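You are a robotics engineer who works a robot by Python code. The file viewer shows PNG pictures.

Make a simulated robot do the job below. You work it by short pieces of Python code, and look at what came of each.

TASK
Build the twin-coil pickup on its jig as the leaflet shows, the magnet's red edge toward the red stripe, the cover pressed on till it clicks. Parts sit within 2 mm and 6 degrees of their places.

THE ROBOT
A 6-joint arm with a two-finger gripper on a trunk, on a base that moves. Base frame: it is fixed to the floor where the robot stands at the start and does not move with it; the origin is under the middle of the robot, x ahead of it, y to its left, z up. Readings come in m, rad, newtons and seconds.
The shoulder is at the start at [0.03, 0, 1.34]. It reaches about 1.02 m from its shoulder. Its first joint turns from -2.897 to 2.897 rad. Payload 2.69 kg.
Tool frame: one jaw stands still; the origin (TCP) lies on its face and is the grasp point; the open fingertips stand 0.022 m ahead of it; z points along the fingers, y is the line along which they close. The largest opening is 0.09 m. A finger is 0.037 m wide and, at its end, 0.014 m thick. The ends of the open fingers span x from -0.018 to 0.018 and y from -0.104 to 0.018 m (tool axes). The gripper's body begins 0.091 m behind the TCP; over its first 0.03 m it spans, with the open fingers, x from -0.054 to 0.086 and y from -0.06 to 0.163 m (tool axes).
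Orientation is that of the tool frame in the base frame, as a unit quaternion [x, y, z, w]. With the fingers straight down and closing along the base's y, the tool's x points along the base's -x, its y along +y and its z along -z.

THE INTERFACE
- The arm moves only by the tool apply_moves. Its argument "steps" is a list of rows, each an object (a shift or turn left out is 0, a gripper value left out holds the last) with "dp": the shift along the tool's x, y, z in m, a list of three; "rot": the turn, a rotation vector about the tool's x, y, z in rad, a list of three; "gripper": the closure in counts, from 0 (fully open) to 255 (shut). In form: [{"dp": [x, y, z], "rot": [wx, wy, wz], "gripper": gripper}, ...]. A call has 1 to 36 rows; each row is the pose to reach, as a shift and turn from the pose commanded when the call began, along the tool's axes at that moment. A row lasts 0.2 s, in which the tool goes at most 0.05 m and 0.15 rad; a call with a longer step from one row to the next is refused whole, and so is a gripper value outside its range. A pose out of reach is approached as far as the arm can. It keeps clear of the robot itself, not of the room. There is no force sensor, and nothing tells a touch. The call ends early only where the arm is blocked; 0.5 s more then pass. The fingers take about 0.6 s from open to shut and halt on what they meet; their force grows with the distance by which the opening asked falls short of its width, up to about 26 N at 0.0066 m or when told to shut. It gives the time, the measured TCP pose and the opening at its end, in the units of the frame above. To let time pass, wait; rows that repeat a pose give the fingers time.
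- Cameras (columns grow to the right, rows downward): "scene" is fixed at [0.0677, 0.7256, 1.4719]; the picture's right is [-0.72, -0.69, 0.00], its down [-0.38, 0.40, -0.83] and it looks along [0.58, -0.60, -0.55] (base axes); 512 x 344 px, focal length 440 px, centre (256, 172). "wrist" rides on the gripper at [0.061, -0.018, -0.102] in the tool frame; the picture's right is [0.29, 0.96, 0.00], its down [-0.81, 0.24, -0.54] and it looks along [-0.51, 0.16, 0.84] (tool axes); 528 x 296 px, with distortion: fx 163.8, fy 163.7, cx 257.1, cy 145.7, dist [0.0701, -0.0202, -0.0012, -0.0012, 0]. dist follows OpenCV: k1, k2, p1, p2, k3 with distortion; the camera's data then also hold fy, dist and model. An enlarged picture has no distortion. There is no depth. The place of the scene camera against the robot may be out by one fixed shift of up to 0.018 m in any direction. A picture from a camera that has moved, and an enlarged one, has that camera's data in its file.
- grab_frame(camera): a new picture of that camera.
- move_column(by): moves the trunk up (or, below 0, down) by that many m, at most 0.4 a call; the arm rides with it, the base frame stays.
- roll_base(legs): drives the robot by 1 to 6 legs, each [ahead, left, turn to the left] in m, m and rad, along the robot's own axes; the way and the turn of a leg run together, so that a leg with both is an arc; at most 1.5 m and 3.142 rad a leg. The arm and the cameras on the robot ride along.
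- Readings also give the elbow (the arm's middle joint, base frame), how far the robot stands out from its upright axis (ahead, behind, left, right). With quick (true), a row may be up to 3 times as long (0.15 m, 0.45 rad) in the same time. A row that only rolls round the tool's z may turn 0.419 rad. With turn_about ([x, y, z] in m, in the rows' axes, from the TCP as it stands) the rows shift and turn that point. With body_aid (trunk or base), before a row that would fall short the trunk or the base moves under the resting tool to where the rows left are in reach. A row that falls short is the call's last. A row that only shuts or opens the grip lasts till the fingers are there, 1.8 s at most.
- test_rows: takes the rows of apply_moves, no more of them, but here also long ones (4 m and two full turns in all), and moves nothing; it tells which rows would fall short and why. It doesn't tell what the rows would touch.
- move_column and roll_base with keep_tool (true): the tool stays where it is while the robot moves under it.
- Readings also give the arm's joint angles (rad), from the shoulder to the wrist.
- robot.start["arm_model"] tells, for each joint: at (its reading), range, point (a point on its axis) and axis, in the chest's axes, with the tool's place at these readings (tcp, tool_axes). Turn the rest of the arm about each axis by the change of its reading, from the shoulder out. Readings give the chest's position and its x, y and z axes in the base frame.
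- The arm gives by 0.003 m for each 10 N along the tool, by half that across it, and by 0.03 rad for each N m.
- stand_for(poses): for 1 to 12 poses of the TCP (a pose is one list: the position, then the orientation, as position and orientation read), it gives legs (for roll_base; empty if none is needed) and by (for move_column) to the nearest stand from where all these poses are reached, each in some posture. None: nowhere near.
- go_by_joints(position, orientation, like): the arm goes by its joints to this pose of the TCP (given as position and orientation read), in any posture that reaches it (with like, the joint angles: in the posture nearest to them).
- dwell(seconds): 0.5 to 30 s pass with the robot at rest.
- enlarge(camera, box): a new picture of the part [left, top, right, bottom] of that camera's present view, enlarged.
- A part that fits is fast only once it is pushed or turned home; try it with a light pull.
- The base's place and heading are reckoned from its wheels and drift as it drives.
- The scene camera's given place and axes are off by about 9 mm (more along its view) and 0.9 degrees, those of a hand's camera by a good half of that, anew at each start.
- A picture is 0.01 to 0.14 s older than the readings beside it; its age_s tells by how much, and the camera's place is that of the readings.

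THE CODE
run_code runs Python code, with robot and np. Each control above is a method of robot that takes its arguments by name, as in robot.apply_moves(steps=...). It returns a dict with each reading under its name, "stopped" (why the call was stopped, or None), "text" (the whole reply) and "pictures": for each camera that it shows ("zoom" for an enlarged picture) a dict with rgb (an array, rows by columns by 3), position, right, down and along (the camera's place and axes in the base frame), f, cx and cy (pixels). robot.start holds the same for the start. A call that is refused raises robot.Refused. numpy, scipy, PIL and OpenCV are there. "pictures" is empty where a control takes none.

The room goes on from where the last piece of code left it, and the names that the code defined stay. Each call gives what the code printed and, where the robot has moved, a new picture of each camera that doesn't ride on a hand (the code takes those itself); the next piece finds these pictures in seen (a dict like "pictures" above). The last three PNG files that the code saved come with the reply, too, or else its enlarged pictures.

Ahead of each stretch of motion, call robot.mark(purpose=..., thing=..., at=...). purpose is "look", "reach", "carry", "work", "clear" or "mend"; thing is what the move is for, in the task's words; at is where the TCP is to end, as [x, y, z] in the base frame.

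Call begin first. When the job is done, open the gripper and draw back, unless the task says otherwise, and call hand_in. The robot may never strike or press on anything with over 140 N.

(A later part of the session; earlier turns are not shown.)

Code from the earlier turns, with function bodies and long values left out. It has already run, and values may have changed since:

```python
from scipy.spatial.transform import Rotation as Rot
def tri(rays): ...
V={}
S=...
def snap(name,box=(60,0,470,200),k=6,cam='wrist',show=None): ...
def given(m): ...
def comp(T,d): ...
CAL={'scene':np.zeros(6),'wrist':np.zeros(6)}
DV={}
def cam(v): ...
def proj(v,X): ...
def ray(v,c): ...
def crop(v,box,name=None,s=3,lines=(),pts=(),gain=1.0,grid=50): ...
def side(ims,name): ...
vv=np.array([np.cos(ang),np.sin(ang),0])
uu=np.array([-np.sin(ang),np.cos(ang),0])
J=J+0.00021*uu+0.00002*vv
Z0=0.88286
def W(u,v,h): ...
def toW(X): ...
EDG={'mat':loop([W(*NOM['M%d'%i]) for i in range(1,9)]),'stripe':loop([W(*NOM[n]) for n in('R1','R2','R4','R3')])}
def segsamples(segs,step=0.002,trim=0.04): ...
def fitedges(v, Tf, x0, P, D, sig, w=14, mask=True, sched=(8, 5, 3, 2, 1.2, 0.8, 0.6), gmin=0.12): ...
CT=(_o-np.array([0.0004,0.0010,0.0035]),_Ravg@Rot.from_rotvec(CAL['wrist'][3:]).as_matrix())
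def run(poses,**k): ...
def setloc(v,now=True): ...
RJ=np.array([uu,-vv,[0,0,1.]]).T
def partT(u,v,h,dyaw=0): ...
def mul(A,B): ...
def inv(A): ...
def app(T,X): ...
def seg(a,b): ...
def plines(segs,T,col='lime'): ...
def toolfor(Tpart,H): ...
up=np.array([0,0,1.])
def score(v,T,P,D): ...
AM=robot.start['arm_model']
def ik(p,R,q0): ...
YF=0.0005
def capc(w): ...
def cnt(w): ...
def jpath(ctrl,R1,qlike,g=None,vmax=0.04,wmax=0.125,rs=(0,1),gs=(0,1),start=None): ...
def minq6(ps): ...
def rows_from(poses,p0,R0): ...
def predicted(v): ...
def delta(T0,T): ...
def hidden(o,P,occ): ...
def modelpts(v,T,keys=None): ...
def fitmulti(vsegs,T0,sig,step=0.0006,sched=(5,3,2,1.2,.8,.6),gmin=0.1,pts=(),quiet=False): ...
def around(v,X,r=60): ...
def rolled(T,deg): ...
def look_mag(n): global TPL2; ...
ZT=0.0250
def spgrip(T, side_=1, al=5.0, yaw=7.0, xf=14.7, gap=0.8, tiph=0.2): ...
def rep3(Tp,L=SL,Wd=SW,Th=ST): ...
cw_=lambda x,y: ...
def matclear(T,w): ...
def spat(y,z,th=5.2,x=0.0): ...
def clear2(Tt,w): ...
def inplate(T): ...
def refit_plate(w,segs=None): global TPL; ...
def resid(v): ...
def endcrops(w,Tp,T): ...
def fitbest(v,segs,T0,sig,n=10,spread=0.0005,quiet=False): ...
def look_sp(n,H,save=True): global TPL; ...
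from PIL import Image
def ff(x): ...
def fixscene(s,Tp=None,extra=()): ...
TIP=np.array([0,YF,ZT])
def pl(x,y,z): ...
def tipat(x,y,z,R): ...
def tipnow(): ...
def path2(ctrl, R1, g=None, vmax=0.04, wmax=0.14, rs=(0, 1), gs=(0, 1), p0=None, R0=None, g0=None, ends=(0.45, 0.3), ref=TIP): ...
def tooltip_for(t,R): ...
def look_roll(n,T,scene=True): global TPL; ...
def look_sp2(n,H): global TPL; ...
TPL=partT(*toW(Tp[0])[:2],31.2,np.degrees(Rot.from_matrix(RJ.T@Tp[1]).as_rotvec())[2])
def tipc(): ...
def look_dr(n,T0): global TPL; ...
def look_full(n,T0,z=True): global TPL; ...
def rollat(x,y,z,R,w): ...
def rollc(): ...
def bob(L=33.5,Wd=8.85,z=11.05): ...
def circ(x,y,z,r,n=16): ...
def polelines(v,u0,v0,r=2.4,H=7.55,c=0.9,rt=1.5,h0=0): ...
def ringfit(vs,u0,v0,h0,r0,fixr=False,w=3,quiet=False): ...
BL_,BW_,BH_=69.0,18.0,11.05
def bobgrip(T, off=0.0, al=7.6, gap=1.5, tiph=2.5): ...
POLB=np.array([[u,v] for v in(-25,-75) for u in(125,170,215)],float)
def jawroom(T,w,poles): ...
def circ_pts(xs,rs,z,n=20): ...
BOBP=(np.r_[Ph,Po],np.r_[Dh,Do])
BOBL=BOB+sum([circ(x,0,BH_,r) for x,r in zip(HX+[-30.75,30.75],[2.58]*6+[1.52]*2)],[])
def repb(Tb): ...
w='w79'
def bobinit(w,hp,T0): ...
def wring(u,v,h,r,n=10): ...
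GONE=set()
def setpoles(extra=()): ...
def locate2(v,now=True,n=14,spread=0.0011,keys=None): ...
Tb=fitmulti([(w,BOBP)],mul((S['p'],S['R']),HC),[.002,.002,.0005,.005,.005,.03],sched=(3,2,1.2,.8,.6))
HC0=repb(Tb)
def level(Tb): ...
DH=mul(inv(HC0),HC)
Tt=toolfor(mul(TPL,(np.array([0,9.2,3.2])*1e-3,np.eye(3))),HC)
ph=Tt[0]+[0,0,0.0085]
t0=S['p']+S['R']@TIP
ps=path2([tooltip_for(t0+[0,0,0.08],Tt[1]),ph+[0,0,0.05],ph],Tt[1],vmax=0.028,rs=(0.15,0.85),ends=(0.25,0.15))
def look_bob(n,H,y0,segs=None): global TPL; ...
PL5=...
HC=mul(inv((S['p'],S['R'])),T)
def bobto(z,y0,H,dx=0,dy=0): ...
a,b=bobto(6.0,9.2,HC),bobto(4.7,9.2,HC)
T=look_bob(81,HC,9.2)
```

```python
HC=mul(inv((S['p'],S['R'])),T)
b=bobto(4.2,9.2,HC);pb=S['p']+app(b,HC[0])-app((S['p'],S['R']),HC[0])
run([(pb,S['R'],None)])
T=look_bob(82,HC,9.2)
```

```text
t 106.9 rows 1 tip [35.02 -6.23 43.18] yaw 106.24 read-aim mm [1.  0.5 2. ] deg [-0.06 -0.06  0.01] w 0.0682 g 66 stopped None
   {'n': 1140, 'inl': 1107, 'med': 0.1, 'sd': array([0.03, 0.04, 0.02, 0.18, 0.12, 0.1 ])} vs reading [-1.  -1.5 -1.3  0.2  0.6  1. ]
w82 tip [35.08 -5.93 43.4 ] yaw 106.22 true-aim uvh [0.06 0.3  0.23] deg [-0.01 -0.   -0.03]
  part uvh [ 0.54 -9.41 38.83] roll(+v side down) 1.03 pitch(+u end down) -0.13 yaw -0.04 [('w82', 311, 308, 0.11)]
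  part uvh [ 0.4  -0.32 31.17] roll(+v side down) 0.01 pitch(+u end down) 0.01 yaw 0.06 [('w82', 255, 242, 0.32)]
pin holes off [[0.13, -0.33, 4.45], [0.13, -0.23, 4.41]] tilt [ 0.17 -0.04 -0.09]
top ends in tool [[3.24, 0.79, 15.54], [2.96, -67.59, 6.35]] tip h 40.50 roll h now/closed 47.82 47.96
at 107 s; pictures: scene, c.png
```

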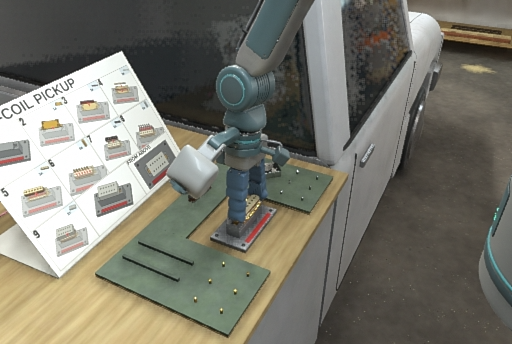

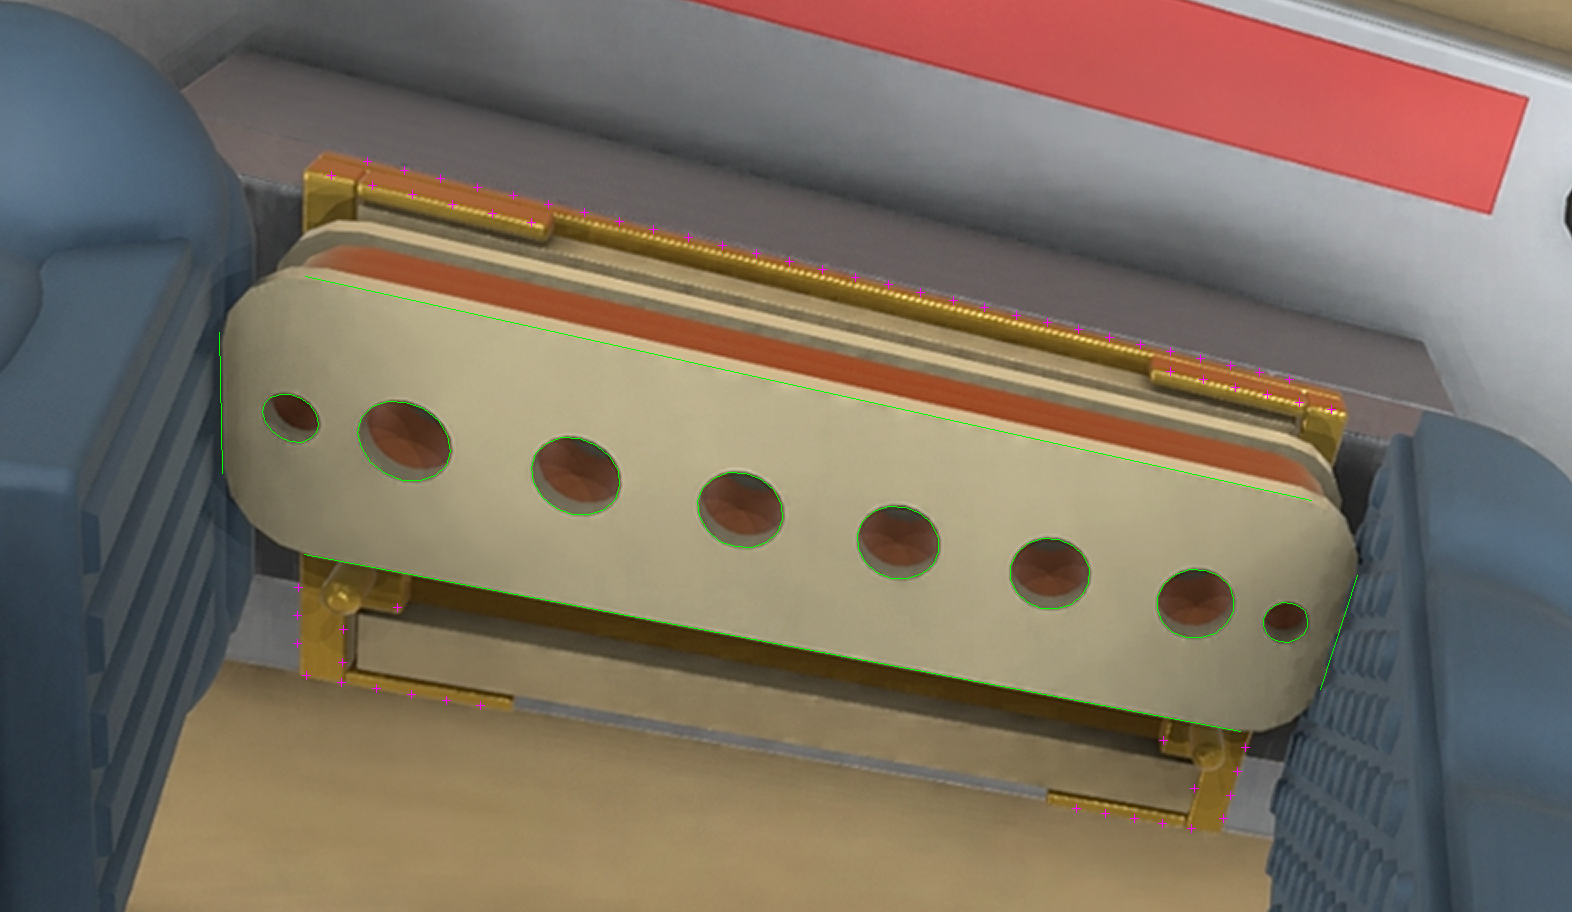

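```python
HC=mul(inv((S['p'],S['R'])),T)
def bobstep(z,y0,H):
    b=bobto(z,y0,H);return S['p']+app(b,H[0])-app((S['p'],S['R']),H[0])
run([(bobstep(2.4,9.2,HC),S['R'],None),(bobstep(0.3,9.2,HC),S['R'],None)])
T=look_bob(83,HC,9.2)
```

```text
t 107.8 rows 2 tip [34.95 -6.21 39.27] yaw 106.22 read-aim mm [0.7 0.7 1.6] deg [-0.06 -0.05  0.15] w 0.0682 g 66 stopped None
   {'n': 1126, 'inl': 983, 'med': 0.11, 'sd': array([0.03, 0.04, 0.02, 0.2 , 0.15, 0.14])} vs reading [ 0.1 -1.9 -0.9  1.5 -0.4 -1.5]
w83 tip [35.15 -6.39 39.16] yaw 106.17 true-aim uvh [ 0.2  -0.18 -0.12] deg [-0.01 -0.05 -0.05]
  part uvh [ 0.6  -9.92 34.64] roll(+v side down) 1.06 pitch(+u end down) -0.05 yaw -0.10 [('w83', 311, 308, 0.1)]
  part uvh [ 0.42 -0.54 31.16] roll(+v side down) 0.03 pitch(+u end down) -0.00 yaw 0.01 [('w83', 224, 206, 0.27)]
pin holes off [[0.16, -0.05, 0.21], [0.16, 0.06, 0.26]] tilt [ 0.2   0.04 -0.1 ]
top ends in tool [[3.25, 0.78, 15.54], [2.97, -67.6, 6.31]] tip h 36.25 roll h now/closed 43.64 43.78
at 108 s; pictures: scene, c.png
```

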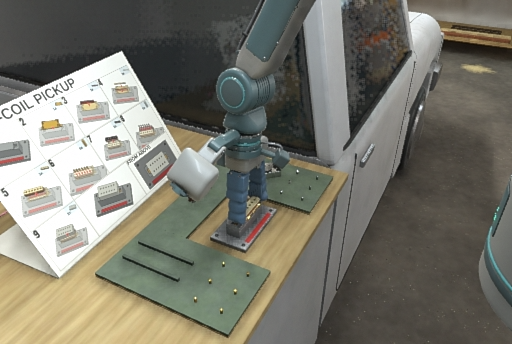

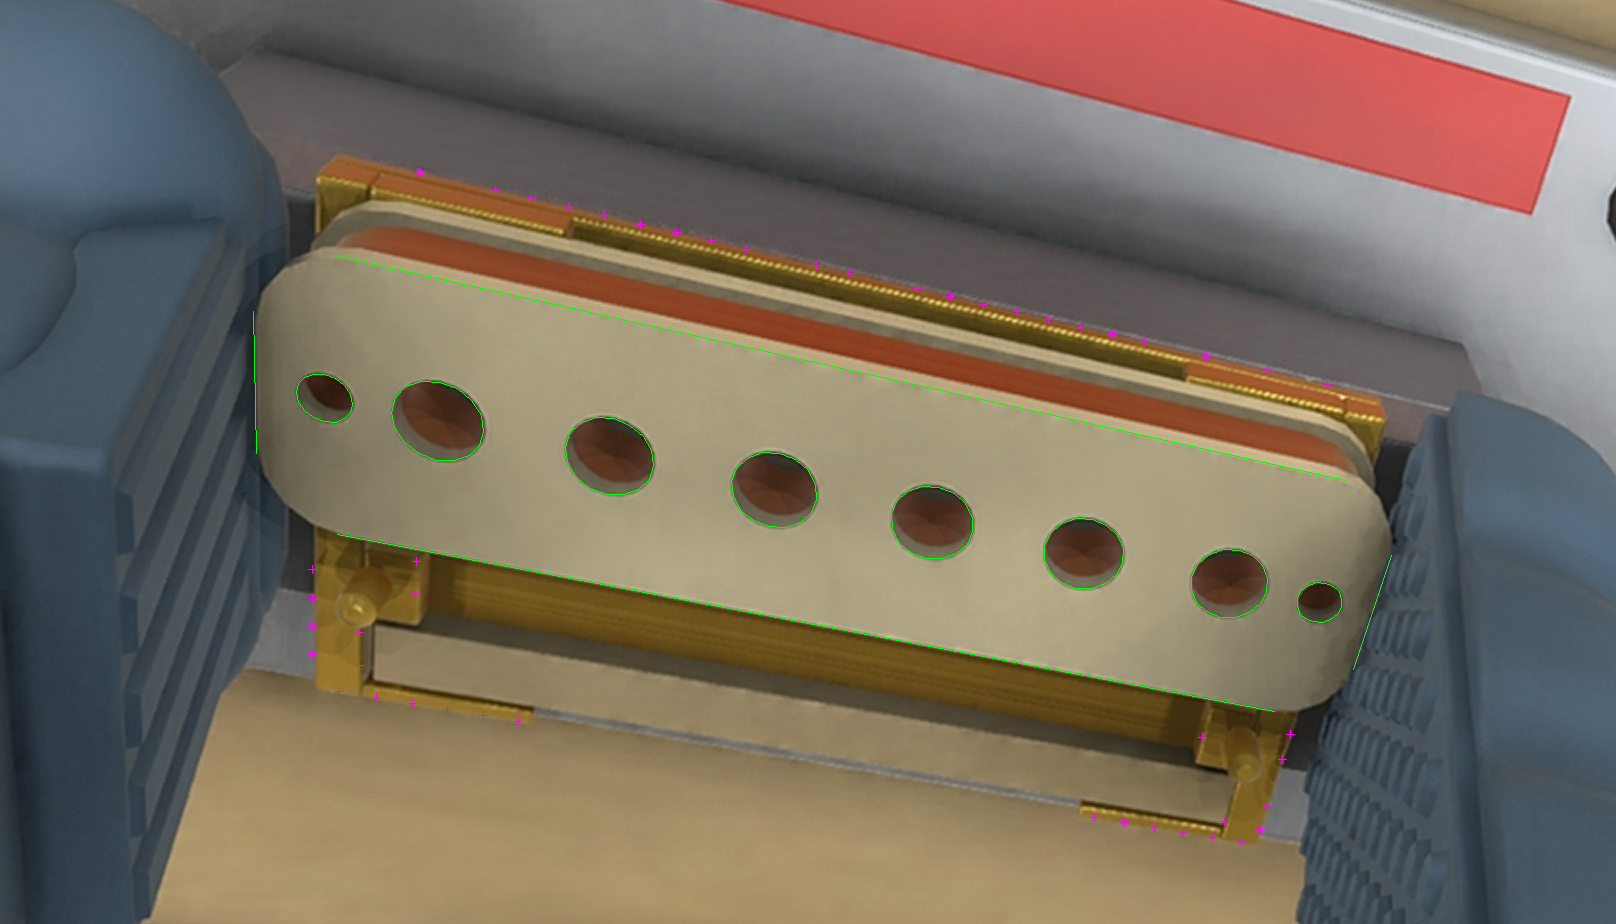

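```python
robot.mark(purpose='clear',thing='cream bobbin',at=[float(x) for x in S['p']])
p=S['p']+0.0012*uu
run([(S['p'],S['R'],cnt(0.075))])
HELD=[]
T=look_bob(84,HC,9.2);TBC=T
snap('s84',(160,60,330,235),cam='scene')
crop('s84',(0,0,V['s84']['rgb'].shape[1],V['s84']['rgb'].shape[0]),'a.png',s=1.5,gain=1.1,grid=100)
crop('w84',(0,300,1000,1170),'b.png',s=1.5,gain=1.5,grid=100);None
```

```text
t 108.3 rows 1 tip [35.15 -6.39 39.16] yaw 106.17 read-aim mm [ 0.8 -0.1  0.9] deg [ 0.14 -0.34  0.06] w 0.0751 g 41 stopped None
   {'n': 1137, 'inl': 1092, 'med': 0.11, 'sd': array([0.03, 0.04, 0.02, 0.18, 0.12, 0.1 ])} vs reading [ 1.2 -1.2  0.3 -0.  -0.6 -1.4]
w84 tip [35.18 -7.53 38.63] yaw 106.26 true-aim uvh [ 0.03 -1.14 -0.53] deg [-0.36  0.04  0.04]
  part uvh [  0.54 -10.63  35.91] roll(+v side down) -2.95 pitch(+u end down) -0.66 yaw 0.33 [('w84', 266, 192, 0.28)]
  part uvh [ 0.52 -0.5  31.16] roll(+v side down) 0.04 pitch(+u end down) 0.02 yaw -0.05 [('w84', 227, 206, 0.31)]
pin holes off [[-0.01, 0.98, 1.82], [-0.0, 0.55, 1.22]] tilt [-3.81 -0.57  0.38]
top ends in tool [[3.79, 0.87, 13.35], [3.05, -67.6, 4.8]] tip h 35.72 roll h now/closed 44.92 43.20
at 108 s; pictures: scene, c.png, a.png, b.png
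```

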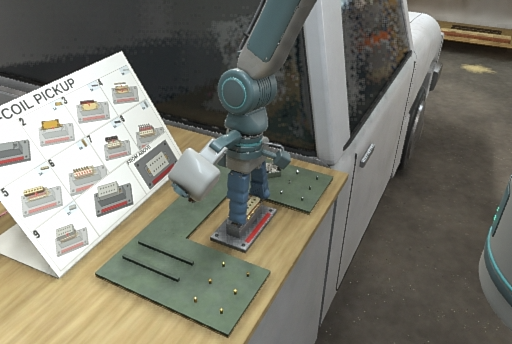

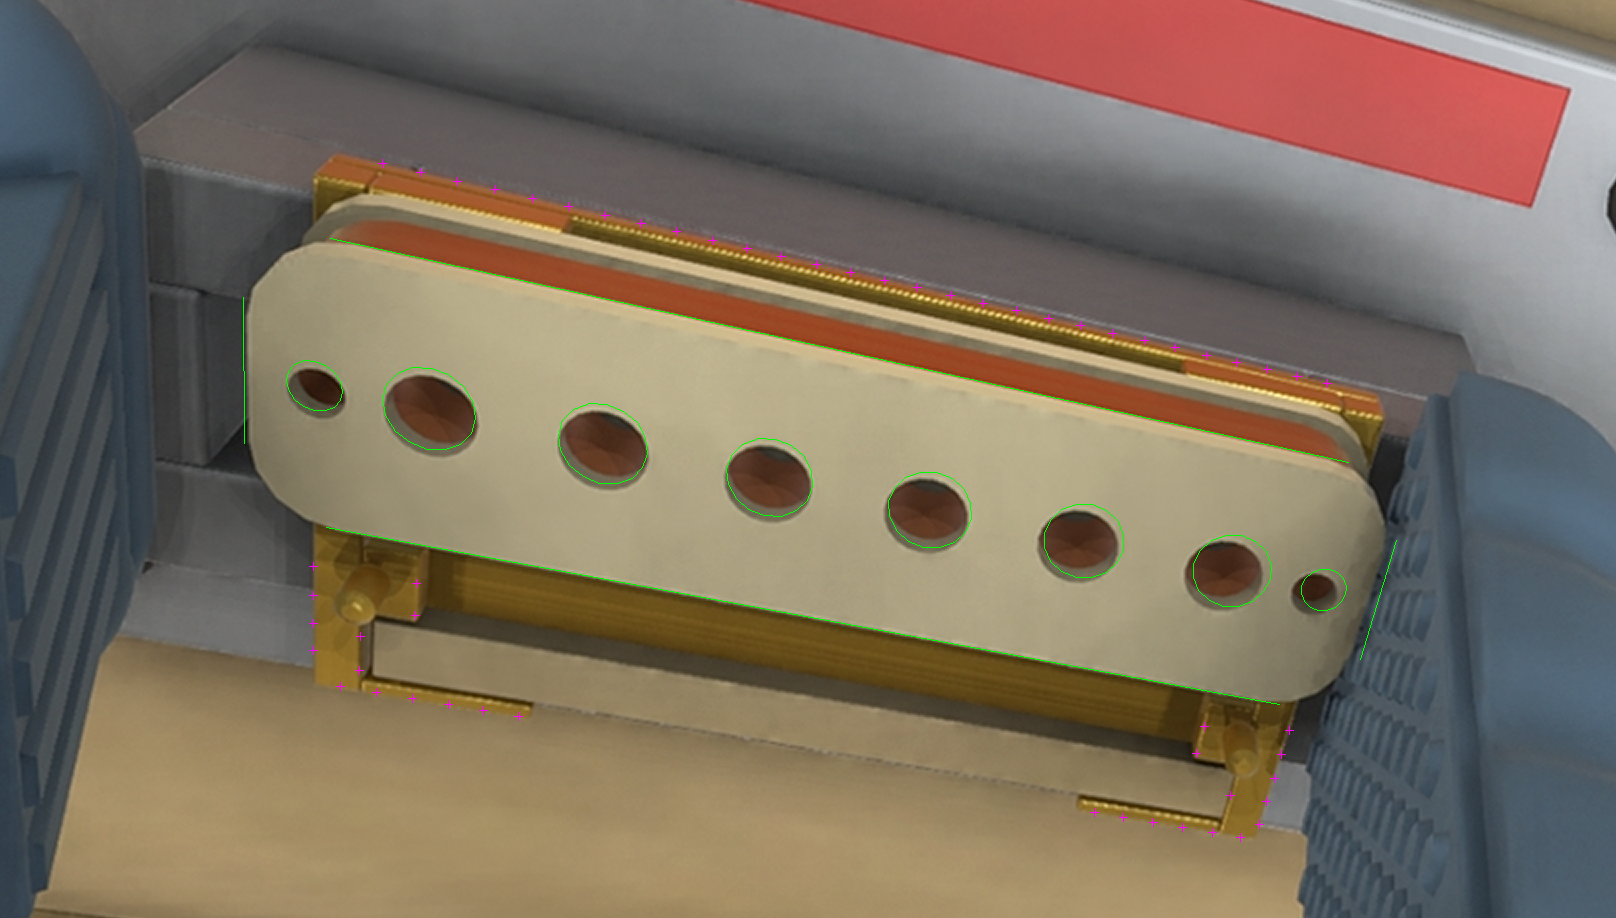

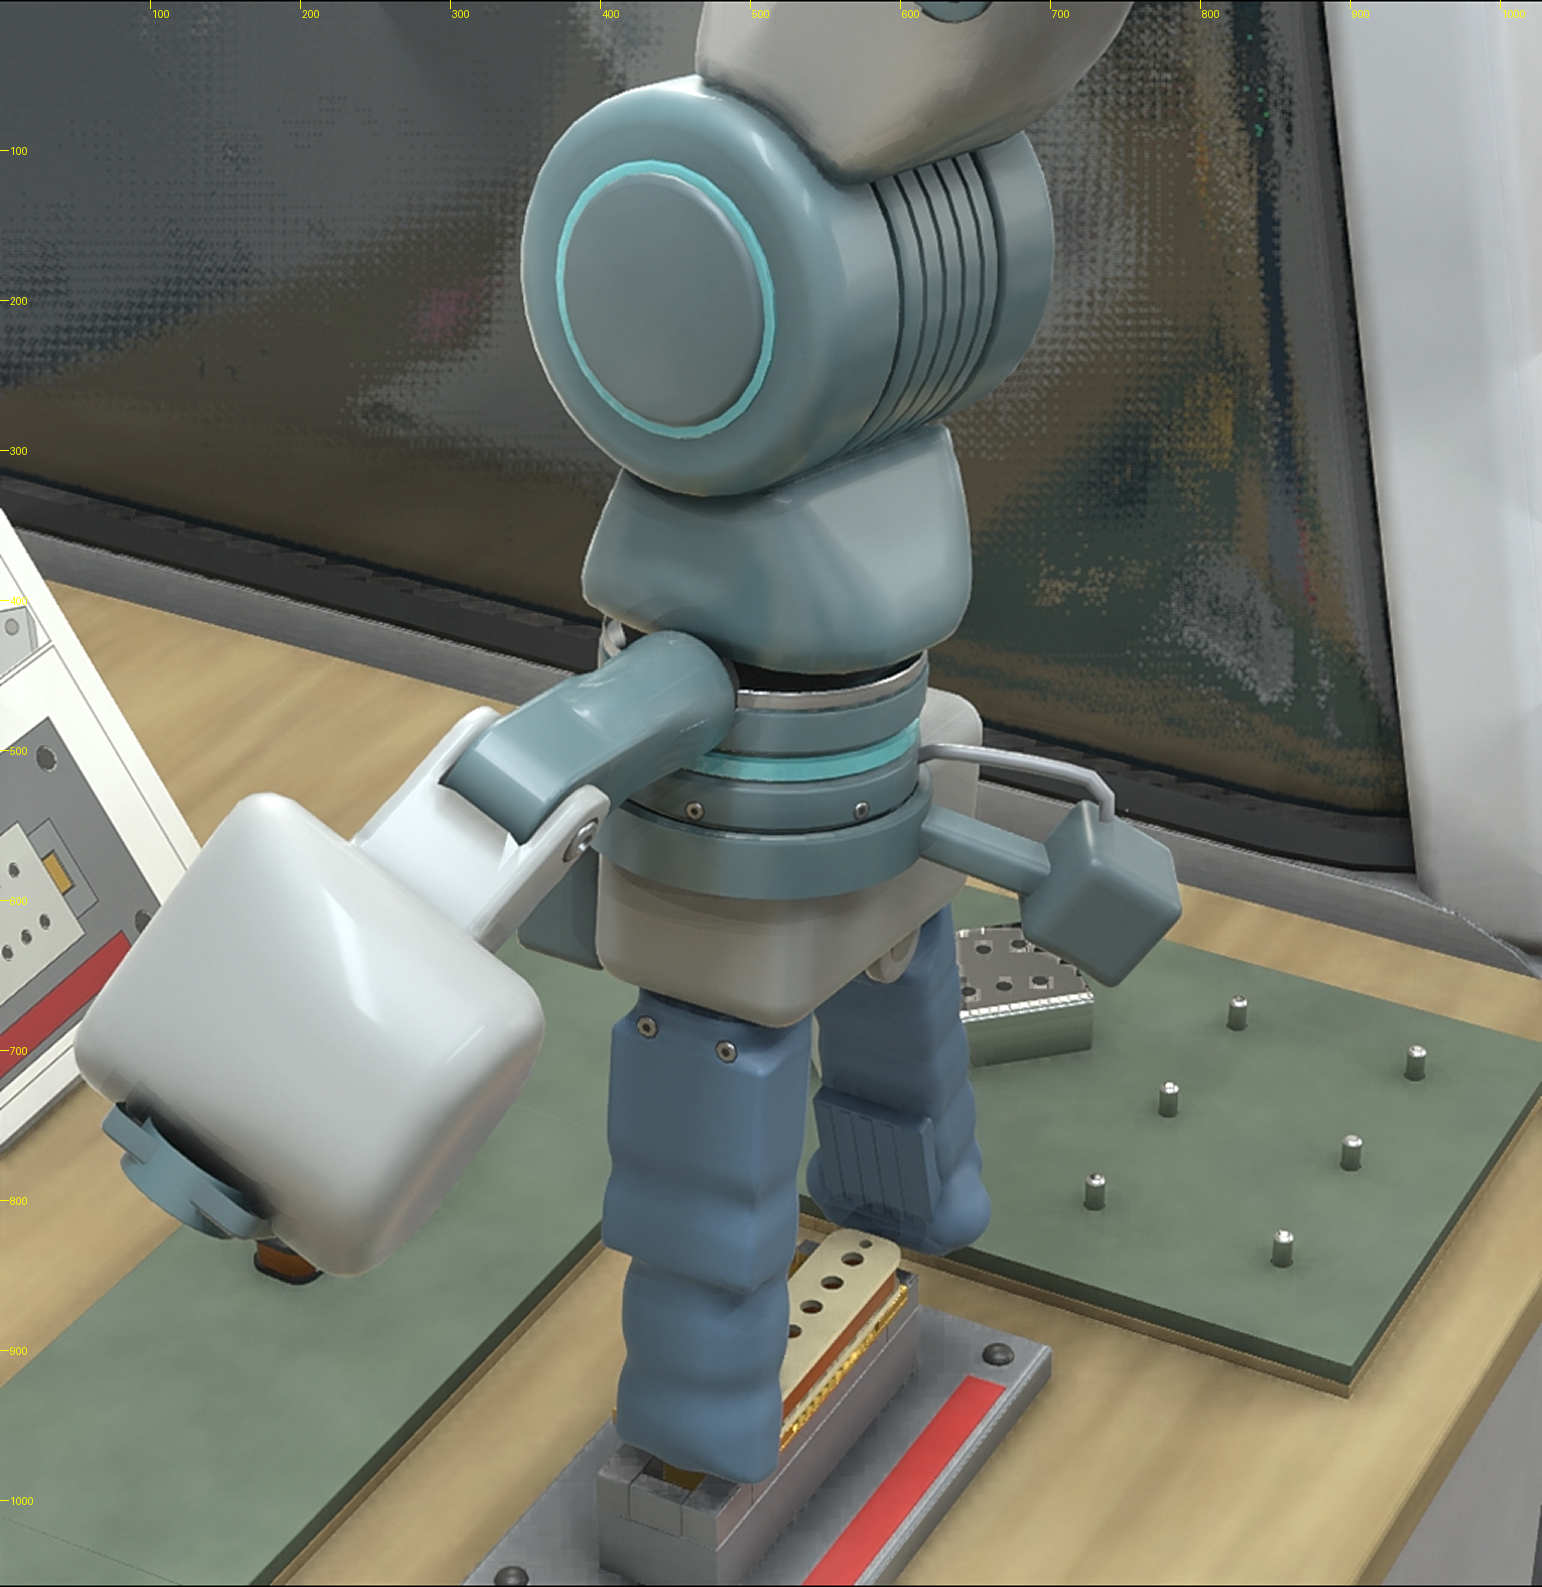

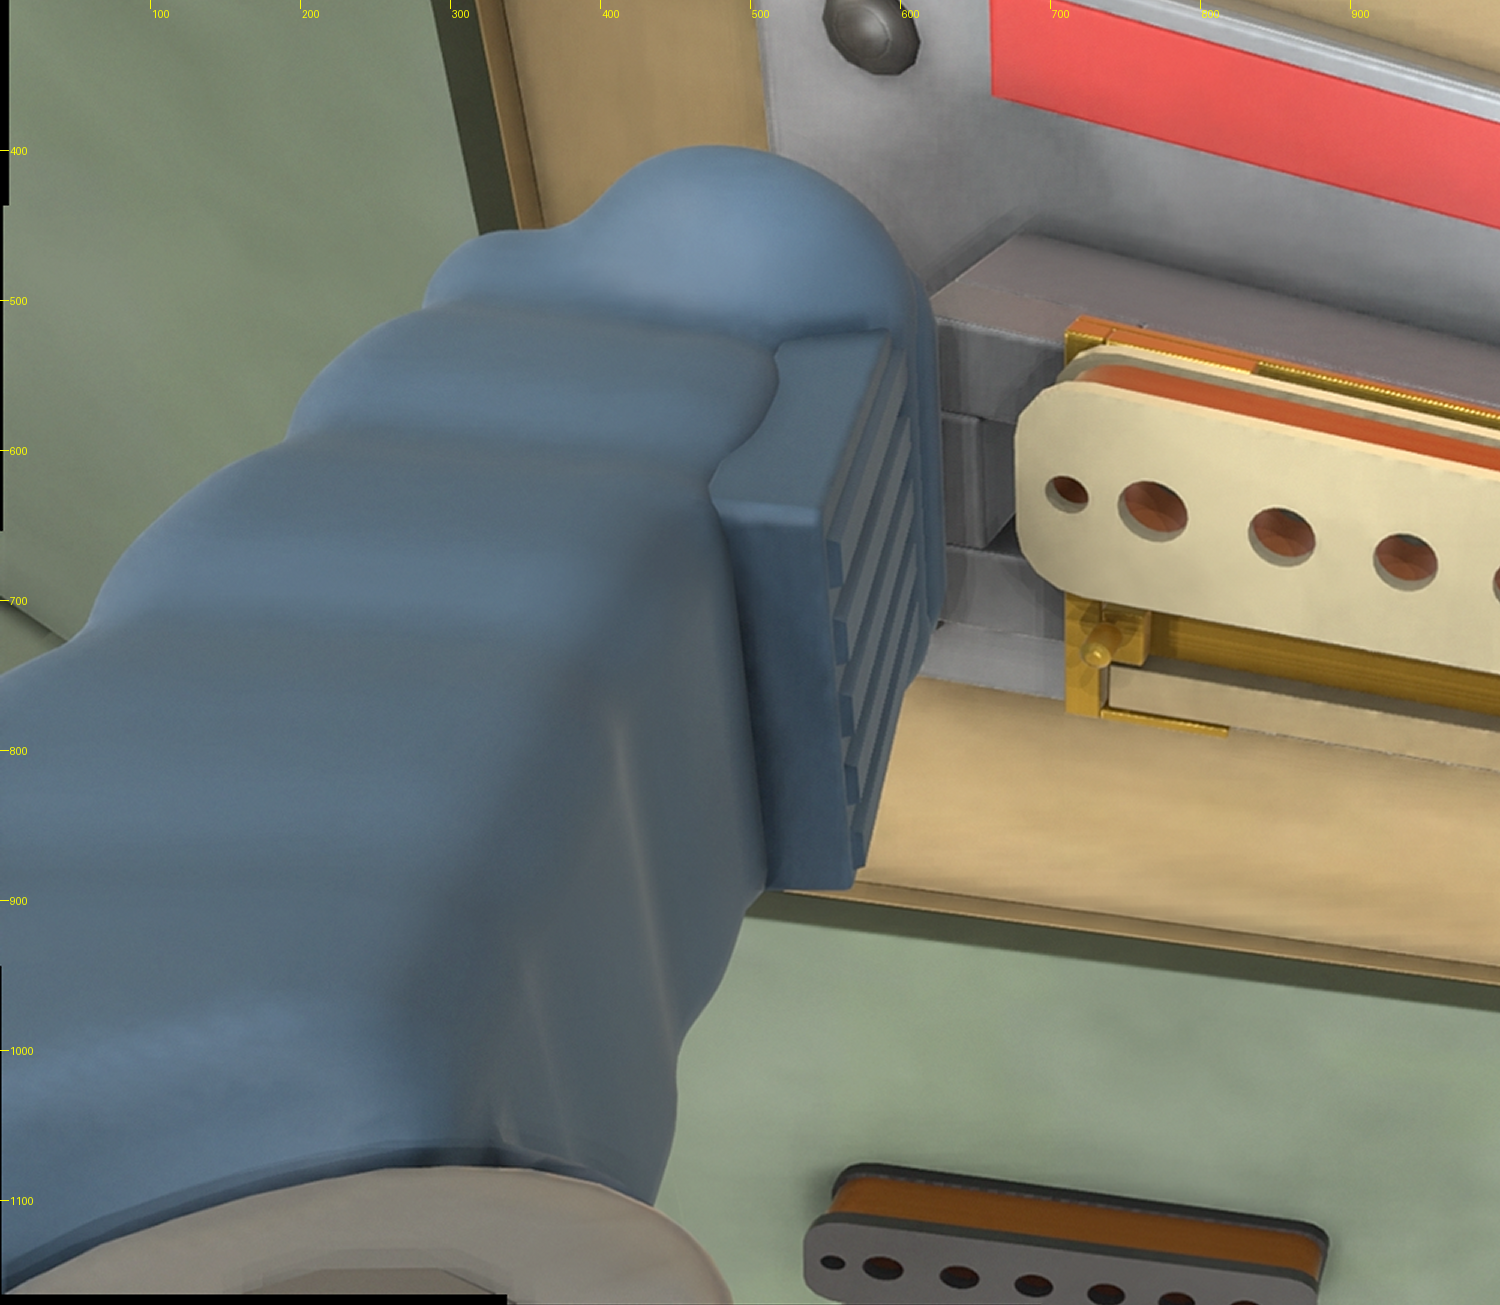

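```python
Tb=mul(fitmulti([('w84',BOBP)],mul(mul(TPL,(np.array([0,9.2,3.2])*1e-3,np.eye(3))),inv(DH)),[.001,.001,.001,.01,.01,.01],sched=(3,2,1.2,.8,.6)),DH);TBC=Tb
print(np.round(app(mul(inv(TPL),Tb),np.array([[30.75,0,0],[-30.75,0,0]])*1e-3)*1e3,2))
print(robot.start['arm_model'])
print(S['r']['text']);print(J,Z0,uu,vv)
Image.new('RGB',(8,8)).save('tiny.png')
```

```text
part uvh [  0.22 -10.23  34.52] roll(+v side down) 0.97 pitch(+u end down) 0.07 yaw -0.01 [('w84', 321, 319, 0.11)]
[[ 30.42   9.59   3.23]
 [-31.08   9.54   3.4 ]]
{'at': [0.37472, 0.35081, 0.0, 2.05705, 0.0007, 0.73234, -0.37542], 'range': [[-2.86234, 2.86234], [-1.46608, 2.05949], [0.0, 0.0], [0.03491, 2.56563], [-2.86234, 2.86234], [-2.00713, 2.00713], [-3.00197, 3.00197]], 'point': [[0.0271, 0.001, -0.1724], [0.0267, 0.0011, 0.0007], [0.0653, -0.0141, 0.1151], [0.1901, -0.0632, 0.3685], [0.2922, -0.1034, 0.3063], [0.4513, -0.1659, 0.1176], [0.4516, -0.166, 0.0476]], 'axis': [[0.0025, -0.0008, -1.0], [0.3661, 0.9306, 0.0001], [0.0, 0.0, 0.0], [0.3661, 0.9306, 0.0001], [0.6249, -0.2457, -0.741], [0.3666, 0.9304, 0.0006], [0.0038, -0.0009, -1.0]], 'slides': [False, False, False, False, False, False, False], 'tcp': [0.4522, -0.1661, -0.1204], 'tool_axes': [[-1.0, 0.0, -0.0038], [0.0, 1.0, -0.0009], [0.0038, -0.0009, -1.0]]}
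time: 108.3
position: [0.5436, 0.2688, 0.9447]
orientation: [-0.141, 0.988, 0.067, -0.005]
gripper_width: 0.0751
joint angles: [-0.429, 1.052, 0.0, 1.649, 0.323, 0.426, -0.148]
elbow: [0.3677, 0.1544, 1.5068]
joints allow a turn about the tool's z of: [3.142, -2.793]
trunk travel left (down, up): [-0.408, 0.132]
robot x, y, heading: [-0.0015, 0.0031, -0.002]
stands out: [0.602, 0.27, 0.424, 0.27]
chest position: [0.004, 0.0022, 1.3393]
chest axes: [[1.0, 0.0, -0.0035], [0.0, 1.0, -0.0015], [0.0035, 0.0015, 1.0]]
[0.5581 0.2398 0.9127] 0.88286 [-0.2835  0.959   0.    ] [0.959  0.2835 0.    ]
at 108 s; pictures: tiny.png
```

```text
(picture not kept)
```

```python
RNG=np.array(AM['range'])
def Rp(psi,beta,gam=0):
    # psi: heading of the fingers from +v toward +u; beta: from straight down; gam: roll that lowers the moving jaw; tool x up
    a,b=np.radians([psi,beta]);f=np.cos(a)*vv+np.sin(a)*uu;z=np.sin(b)*f-np.cos(b)*up;x=np.cos(b)*f+np.sin(b)*up
    return np.array([x,np.cross(z,x),z]).T@Rot.from_rotvec([0,0,-np.radians(gam)]).as_matrix()
up=np.array([0,0,1.])
print(np.round(Rp(0,75,10).T@up,3))
GP=np.array([-0.012,-0.002,0.007])
def sols(p,R):
    out=[]
    for q5,q6,q7 in[(0,.5,0),(0,-1,3),(0,-1,-3),(2,1,1),(-2,1,-1),(2,1,-1),(-2,1,1),(1.5,-1,1.5),(-1.5,-1,-1.5),(1.5,-1,-1.5),(-1.5,-1,1.5)]:
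        q,e=ik(p,R,np.array([-0.5,1.0,0,1.8,q5,q6,q7]))
        q=(q+np.pi)%(2*np.pi)-np.pi
        if e<1e-3 and not any(abs(q-o).max()<0.02 for o in out): out.append(q)
    return [(np.round(q[[0,1,3,4,5,6]],2).tolist(),round(float(np.delete(np.minimum(q-RNG[:,0],RNG[:,1]-q),2).min()),2)) for q in out]
for psi in(-90,-60,-40,-20,0,20,40,60):
    R=Rp(psi,75,8)
    for nm,X in[('brass',W(170,-25,7)),('jig',W(0,0,53)),('steel',W(-170,-25,7))]: print(psi,nm,sols(X-R@GP,R))
```

```text
[ 0.951  0.168 -0.259]
-90 brass []
-90 jig [([-0.79, 1.58, 0.95, -1.02, 1.62, -0.67], 0.39), ([-0.79, 1.58, 0.95, 2.13, -1.62, 2.48], 0.39)]
-90 steel [([-0.54, 1.55, 1.25, -1.25, 1.4, -0.47], 0.51), ([-0.54, 1.55, 1.25, 1.89, -1.4, 2.68], 0.33)]
-60 brass [([-1.09, 1.64, 0.97, -1.2, 1.48, -0.64], 0.42), ([-1.09, 1.64, 0.97, 1.94, -1.48, 2.5], 0.42)]
-60 jig [([-0.84, 1.41, 1.49, -1.48, 1.32, -0.39], 0.65), ([-0.84, 1.41, 1.49, 1.66, -1.32, 2.75], 0.25)]
-60 steel [([-0.54, 1.47, 1.67, -1.85, 1.31, -0.13], 0.59), ([-0.54, 1.47, 1.67, 1.29, -1.31, 3.01], -0.01)]
-40 brass [([-1.11, 1.53, 1.35, -1.55, 1.31, -0.41], 0.53), ([-1.11, 1.53, 1.35, 1.59, -1.31, 2.73], 0.27)]
-40 jig [([-0.81, 1.36, 1.75, -1.91, 1.3, -0.17], 0.7), ([-0.81, 1.36, 1.75, 1.23, -1.3, 2.98], 0.03)]
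-40 steel [([-0.44, 1.47, 1.86, -2.32, 1.44, 0.01], 0.54), ([-0.44, 1.47, 1.86, 0.82, -1.44, -3.13], -0.13)]
-20 brass [([-1.07, 1.48, 1.62, -2.0, 1.29, -0.18], 0.58), ([-1.07, 1.48, 1.62, 1.14, -1.29, 2.96], 0.04)]
-20 jig [([-0.71, 1.36, 1.94, -2.4, 1.42, -0.03], 0.47), ([-0.71, 1.36, 1.94, 0.75, -1.42, 3.11], -0.11)]
-20 steel [([-0.25, 1.49, 1.97, -2.84, 1.61, -0.04], 0.02), ([-0.25, 1.49, 1.97, 0.3, -1.61, 3.1], -0.1)]
0 brass [([-0.95, 1.47, 1.8, -2.49, 1.41, -0.06], 0.37), ([-0.95, 1.47, 1.8, 0.65, -1.41, 3.08], -0.08)]
0 jig [([-0.51, 1.37, 2.03, -2.92, 1.56, -0.08], -0.06), ([-0.51, 1.37, 2.03, 0.22, -1.56, 3.06], -0.06)]
0 steel [([-0.0, 1.49, 1.97, 2.87, 1.62, -0.23], -0.0), ([-0.0, 1.49, 1.97, -0.28, -1.62, 2.92], 0.09)]
20 brass [([-0.76, 1.47, 1.88, -3.02, 1.52, -0.11], -0.16), ([-0.76, 1.47, 1.88, 0.12, -1.52, 3.03], -0.03)]
20 jig [([-0.28, 1.36, 2.02, 2.8, 1.54, -0.22], 0.06), ([-0.28, 1.36, 2.02, -0.34, -1.54, 2.92], 0.08)]
20 steel [([0.19, 1.47, 1.87, -0.8, -1.45, 2.85], 0.15), ([0.19, 1.47, 1.87, 2.34, 1.45, -0.29], 0.52)]
40 brass [([-0.55, 1.47, 1.84, 2.72, 1.47, -0.21], 0.15), ([-0.55, 1.47, 1.84, -0.43, -1.47, 2.93], 0.07)]
40 jig [([-0.11, 1.36, 1.9, 2.28, 1.39, -0.23], 0.58), ([-0.11, 1.36, 1.9, -0.86, -1.39, 2.91], 0.09)]
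40 steel [([0.29, 1.47, 1.68, 1.87, 1.32, -0.15], 0.59), ([0.29, 1.47, 1.68, -1.27, -1.32, 2.99], 0.01)]
60 brass [([-0.39, 1.47, 1.71, 2.21, 1.33, -0.17], 0.59), ([-0.39, 1.47, 1.71, -0.93, -1.33, 2.97], 0.03)]
60 jig [([-0.02, 1.37, 1.69, 1.81, 1.29, -0.06], 0.69), ([-0.02, 1.37, 1.69, -1.33, -1.29, 3.08], -0.08)]
60 steel [([0.31, 1.51, 1.42, 1.44, 1.33, 0.07], 0.55), ([0.31, 1.51, 1.42, -1.7, -1.33, -3.07], -0.07)]
at 108 s; pictures: none, as the robot has not moved
```

```python
SC=np.array([-0.0093,0,0])
def sph(w): return capc(w)+SC          # centre of the roll's lower end
PR,PH=2.28,7.4
def polegrip(u,v,psi,beta,gam=0,gap=1.2,lift=0.0,fwd=0.5,h0=0.0):
    # tool pose: fixed tip's lower corner 'lift' above h0; face 'gap' from the pole; pole 'fwd' ahead of the closed roll's end
    R=Rp(psi,beta,gam);e=R[:,1]-up*R[2,1];e/=np.linalg.norm(e);f=np.cross(up,e);f*=np.sign(f@R[:,2])
    X=W(u,v,h0+PH);A=np.array([up,R[:,1],f])
    b=[Z0+(h0+lift)*1e-3-(R@np.array([-0.0153,YF,ZT]))[2],(X+e*PR*1e-3)@R[:,1]-YF+gap*1e-3,X@f-fwd*1e-3-(R@sph(0.004))@f]
    return np.linalg.solve(A,b),R
def grid(xs,ys,zs): return np.array([[x,y,z] for x in xs for y in ys for z in zs])*1e-3
HAND={'fix':grid([-18,18],[0,16],[25,0,-40,-80]),'mov':grid([-20,20],[-60,-35,-8],[15,-30,-80]),'body':grid([-54,30],[-60,-20,20,60],[-87,-117]),'white':grid([-40,40],[100,163],[-87,-160]),'cam':grid([50,86],[-35,0],[-87,-117]),'wrist':grid([-55,55],[-55,55],[-130,-200,-300])}
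def clearance(p,R,keys=None):
    out={}
    for k,P in HAND.items():
        if keys and k not in keys: continue
        X=toW(app((p,R),P));floor=np.where(X[:,1]<-135,-900,np.where((abs(X[:,0])<250)&(X[:,1]>-108),11,-9));floor=np.where((abs(X[:,0])<52)&(abs(X[:,1])<22),47,floor);floor=np.where((X[:,0]<-290)&(X[:,1]>-150),900,floor);floor=np.where(X[:,1]>225,400,floor)
        out[k]=int((X[:,2]-floor).min())
    return out
Tg=polegrip(215,-75,-10,80);ph=Tg[0]+[0,0,0.016]
print(sols(ph,Tg[1]));print('sphere centre',np.round(toW(app(Tg,sph(0.004))),2),'pole shoulder in tool',np.round(app(inv(Tg),W(215,-75,PH))*1e3,1))
p0=S['p']
ps=jpath([p0+[0,0,0.13]+0.006*uu,ph+[0,0,0.16],ph],Tg[1],[-1.1,1.5,0,1.7,-2.2,1.4,-0.1],rs=(0.08,0.9),wmax=0.14)
osc=cam('s84')[0];q=np.array(S['r']['joint angles'])
for i,(p,R,g) in enumerate(ps):
    q,e=ik(p,R,q);d=osc-p;d/=np.linalg.norm(d);print(i,np.round(toW(p)),np.round(q[[0,1,3,4,5,6]],2),np.round(R.T@d,2),np.round(proj('s84',np.array([app((p,R),[0,0,-0.1])]))[0]/6+[160,60]),min(clearance(p,R).values()))
print(robot.test_rows(steps=rows_from(ps,S['p'],S['R']))['text'])
```

```text
[([-1.19, 1.48, 1.73, -2.07, 1.43, 0.06], 0.58), ([-1.19, 1.48, 1.73, 1.07, -1.43, -3.08], -0.08)]
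sphere centre [224.46 -73.84   9.14] pole shoulder in tool [-10.9  -3.    7.2]
0 [34. -8. 74.] [-0.43  1.03  1.66  0.33  0.43 -0.15] [ 0.39  0.76 -0.52] [243. 156.] 2
1 [38. -9. 93.] [-0.44  0.99  1.68  0.27  0.45 -0.15] [ 0.34  0.78 -0.52] [242. 149.] 21
2 [ 43. -11. 105.] [-0.47  0.97  1.66  0.14  0.5  -0.14] [ 0.26  0.8  -0.54] [239. 145.] 33
3 [ 49. -13. 116.] [-0.5   0.96  1.65  0.03  0.55 -0.13] [ 0.18  0.8  -0.57] [236. 142.] 53
4 [ 56. -16. 126.] [-0.54  0.95  1.64 -0.08  0.6  -0.12] [ 0.1   0.79 -0.61] [233. 141.] 64
5 [ 64. -19. 134.] [-0.58  0.94  1.63 -0.19  0.64 -0.11] [ 0.03  0.76 -0.65] [230. 141.] 73
6 [ 72. -23. 141.] [-0.63  0.93  1.63 -0.29  0.68 -0.1 ] [-0.03  0.71 -0.7 ] [227. 143.] 87
7 [ 81. -26. 147.] [-0.68  0.93  1.62 -0.39  0.72 -0.09] [-0.08  0.65 -0.75] [225. 146.] 96
8 [ 91. -30. 151.] [-0.73  0.93  1.62 -0.49  0.76 -0.08] [-0.11  0.58 -0.8 ] [223. 151.] 103
9 [100. -34. 154.] [-0.78  0.94  1.62 -0.59  0.8  -0.07] [-0.14  0.5  -0.85] [222. 158.] 110
10 [110. -38. 156.] [-0.83  0.95  1.62 -0.69  0.84 -0.06] [-0.15  0.42 -0.9 ] [221. 166.] 111
11 [120. -42. 157.] [-0.87  0.97  1.63 -0.78  0.88 -0.05] [-0.14  0.32 -0.94] [222. 175.] 111
12 [129. -46. 156.] [-0.92  0.99  1.63 -0.88  0.92 -0.05] [-0.12  0.22 -0.97] [223. 185.] 110
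13 [139. -50. 155.] [-0.97  1.01  1.64 -0.97  0.96 -0.04] [-0.09  0.13 -0.99] [225. 197.] 109
14 [148. -54. 152.] [-1.01  1.04  1.65 -1.06  1.   -0.03] [-0.04  0.03 -1.  ] [228. 209.] 106
15 [157. -57. 148.] [-1.05  1.06  1.66 -1.16  1.04 -0.02] [ 0.02 -0.06 -1.  ] [231. 222.] 103
16 [166. -61. 143.] [-1.09  1.1   1.67 -1.25  1.08 -0.01] [ 0.09 -0.15 -0.99] [236. 235.] 99
17 [174. -64. 137.] [-1.12  1.13  1.69 -1.35  1.12 -0.  ] [ 0.16 -0.23 -0.96] [241. 247.] 94
18 [182. -68. 130.] [-1.15  1.17  1.7  -1.45  1.16  0.01] [ 0.24 -0.3  -0.92] [247. 260.] 88
19 [189. -71. 121.] [-1.18  1.21  1.72 -1.55  1.21  0.02] [ 0.32 -0.36 -0.88] [252. 271.] 81
20 [195. -73. 111.] [-1.19  1.25  1.74 -1.66  1.25  0.03] [ 0.41 -0.4  -0.82] [258. 282.] 73
21 [201. -76. 100.] [-1.2   1.29  1.76 -1.77  1.3   0.04] [ 0.49 -0.44 -0.76] [264. 291.] 63
22 [206. -78.  87.] [-1.2   1.34  1.78 -1.9   1.35  0.05] [ 0.56 -0.47 -0.68] [270. 299.] 52
23 [209. -79.  72.] [-1.19  1.39  1.8  -2.03  1.41  0.06] [ 0.63 -0.49 -0.61] [275. 306.] 38
24 [212. -80.  49.] [-1.19  1.45  1.76 -2.07  1.43  0.06] [ 0.66 -0.48 -0.58] [276. 317.] 15
25 [213. -81.  35.] [-1.19  1.48  1.73 -2.07  1.43  0.06] [ 0.67 -0.47 -0.57] [276. 324.] 2
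every row is in reach
at 108 s; pictures: scene
```

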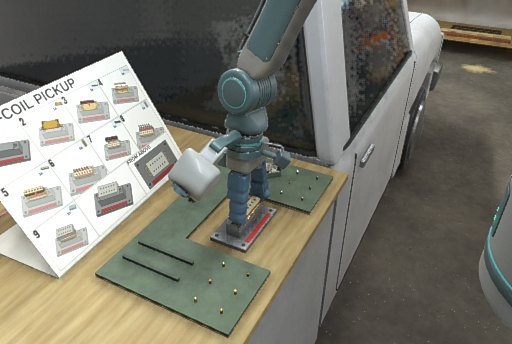

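```python
ph=Tg[0]+[0,0,0.014]
ps=jpath([p0+[0,0,0.085]+0.008*uu,ph+[0,0,0.12],ph],Tg[1],[-1.1,1.5,0,1.7,-2.2,1.4,-0.1],rs=(0.1,0.92),wmax=0.142,g=cnt(0.010),gs=(0.3,0.8))
ps=[(p,R,None if abs(g-S['g'])<1 else g) for p,R,g in ps]
print([min(clearance(p,R).values()) for p,R,g in ps],[None if g is None else round(g) for p,R,g in ps])
robot.mark(purpose='reach',thing='brass pole',at=[float(x) for x in Tg[0]])
run(ps[:7])
snap('s85',(150,60,310,225),cam='scene')
crop('s85',(0,0,V['s85']['rgb'].shape[1],V['s85']['rgb'].shape[0]),'a.png',s=1.5,gain=1.1,grid=100);None
```

```text
[2, 18, 31, 40, 47, 58, 63, 68, 79, 79, 79, 78, 77, 76, 74, 72, 70, 67, 63, 59, 54, 47, 39, 29, 13, 0] [None, None, None, None, None, None, None, 54, 67, 79, 91, 103, 115, 127, 139, 151, 163, 175, 187, 200, 213, 226, 226, 226, 226, 226]
t 110.2 rows 7 tip [ 78.39 -27.32  96.2 ] yaw 145.46 read-aim mm [ 2.1 -0.3  4.3] deg [-0.29  0.15  0.23] w 0.0751 g 41 stopped None
at 110 s; pictures: scene, a.png
```

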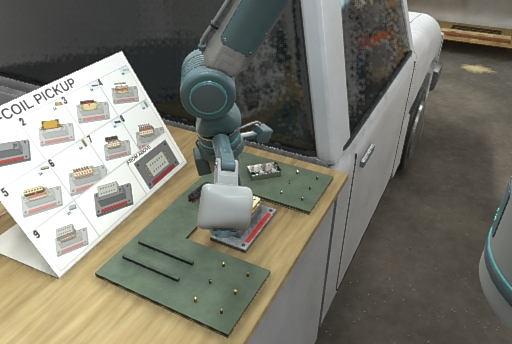

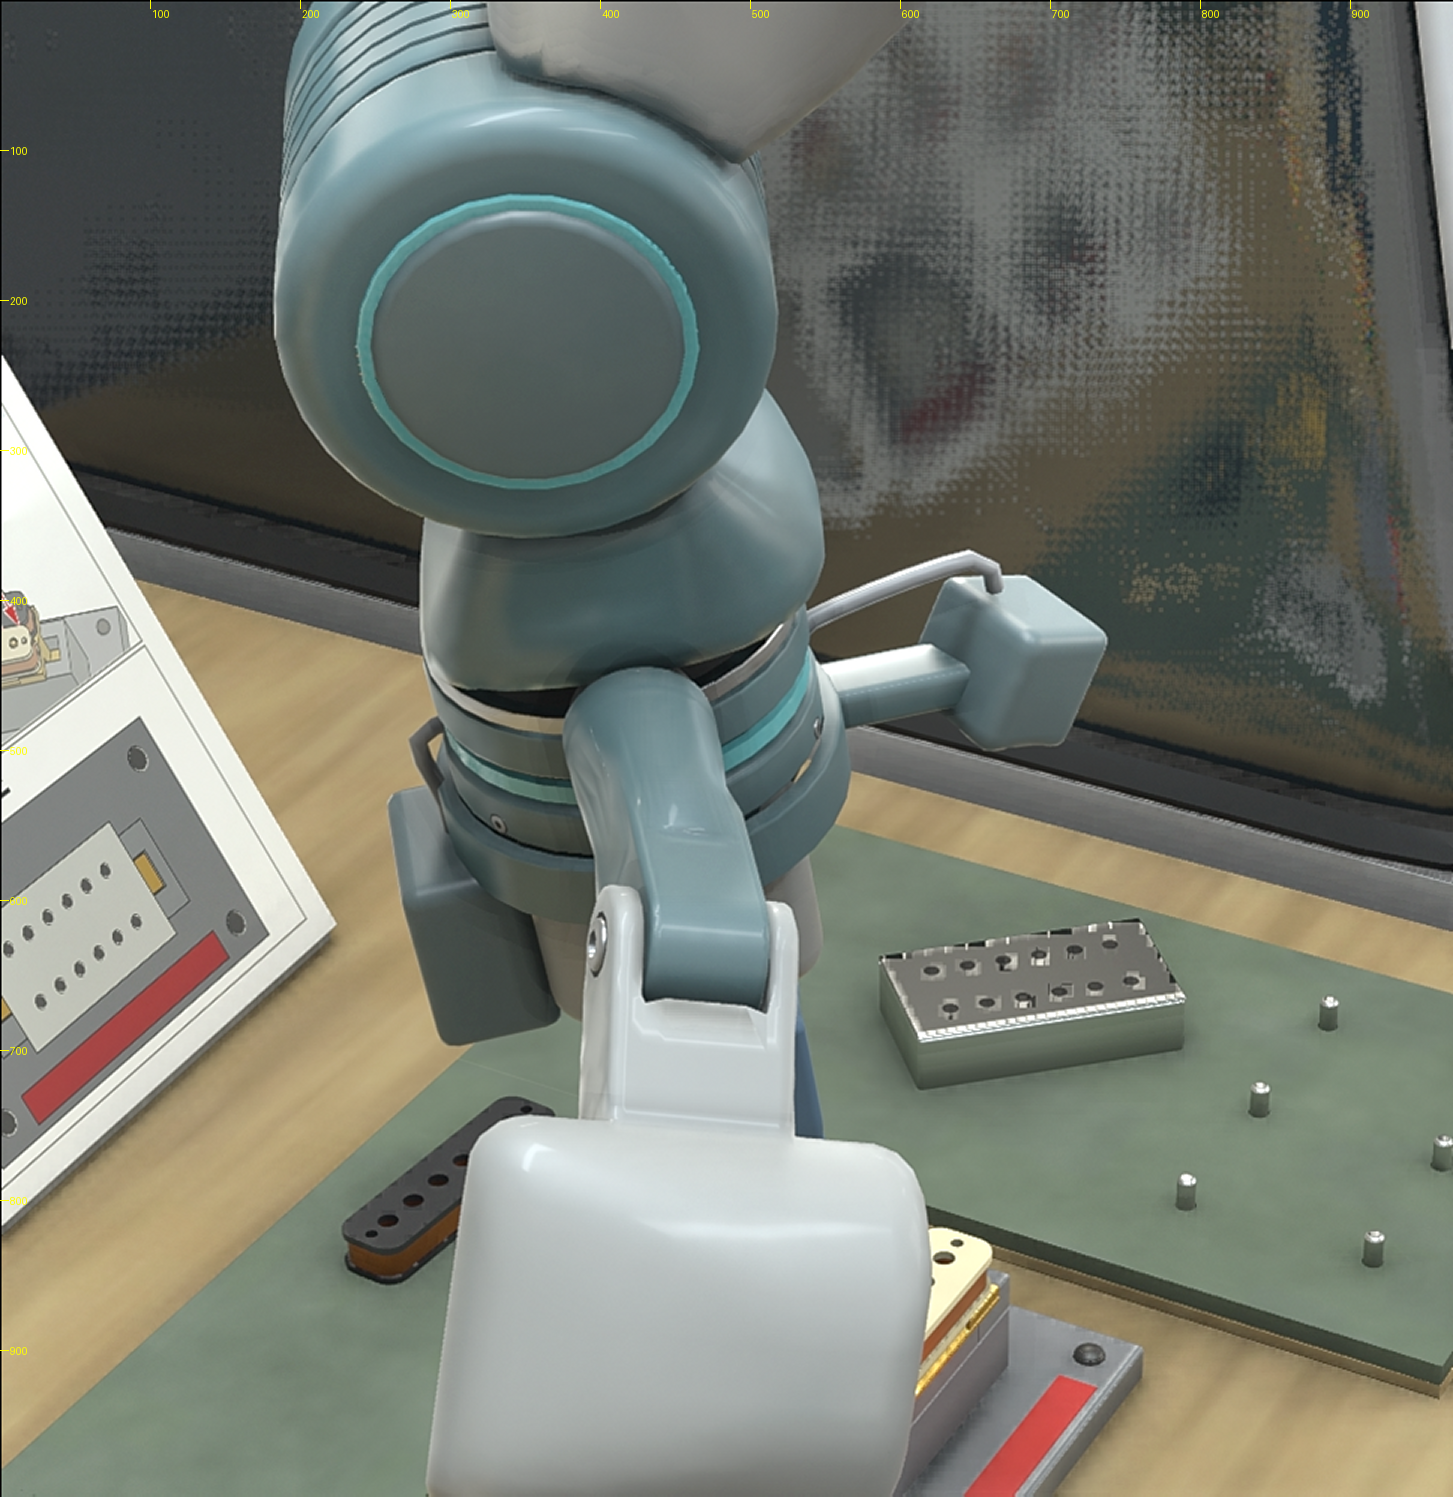

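```python
def rayTool(v,c):
    o,d=ray(v,np.array(c)/1.5);p,R=V[v]['p'],V[v]['R'];return R.T@(o-p),R.T@d
X,e=tri([rayTool('s84',(521,945)),rayTool('s85',(445,1044))]);print(np.round(X*1e3,1),np.round(np.array(e)*1e3,1))
for nm,c in[('front +y',(445,1044)),('back +y',(411,880)),('back -y',(389,797))]:
    o,d=rayTool('s85',c)
    print(nm,[np.round((o+d*(x*1e-3-o[0])/d[0])*1e3,1).tolist() for x in(-54,)],np.round(o*1e3),np.round(d,2))
def boxl(lo,hi):
    C=grid([lo[0],hi[0]],[lo[1],hi[1]],[lo[2],hi[2]]);return [(C[i],C[j]) for i in range(8) for j in range(i) if bin(i^j).count('1')==1]
ims=[crop(v,b,s=2.5,gain=1.3,lines=plines(boxl((-53.5,-25,-122),(-25,8,-87)),(V[v]['p'],V[v]['R']))) for v,b in[('s84',(280,420,560,740)),('s85',(200,420,480,740))]]
side(ims,'a.png')
```

```text
[-46.3   9.9 -84.7] [0.2 0.2]
front +y [[-54.0, -98.7, 9.2]] [  -8.  539. -544.] [-0.05 -0.75  0.65]
back +y [[-54.0, -129.4, -11.5]] [  -8.  539. -544.] [-0.05 -0.78  0.62]
back -y [[-54.0, -130.7, -33.5]] [  -8.  539. -544.] [-0.05 -0.79  0.61]
at 110 s; pictures: a.png
```

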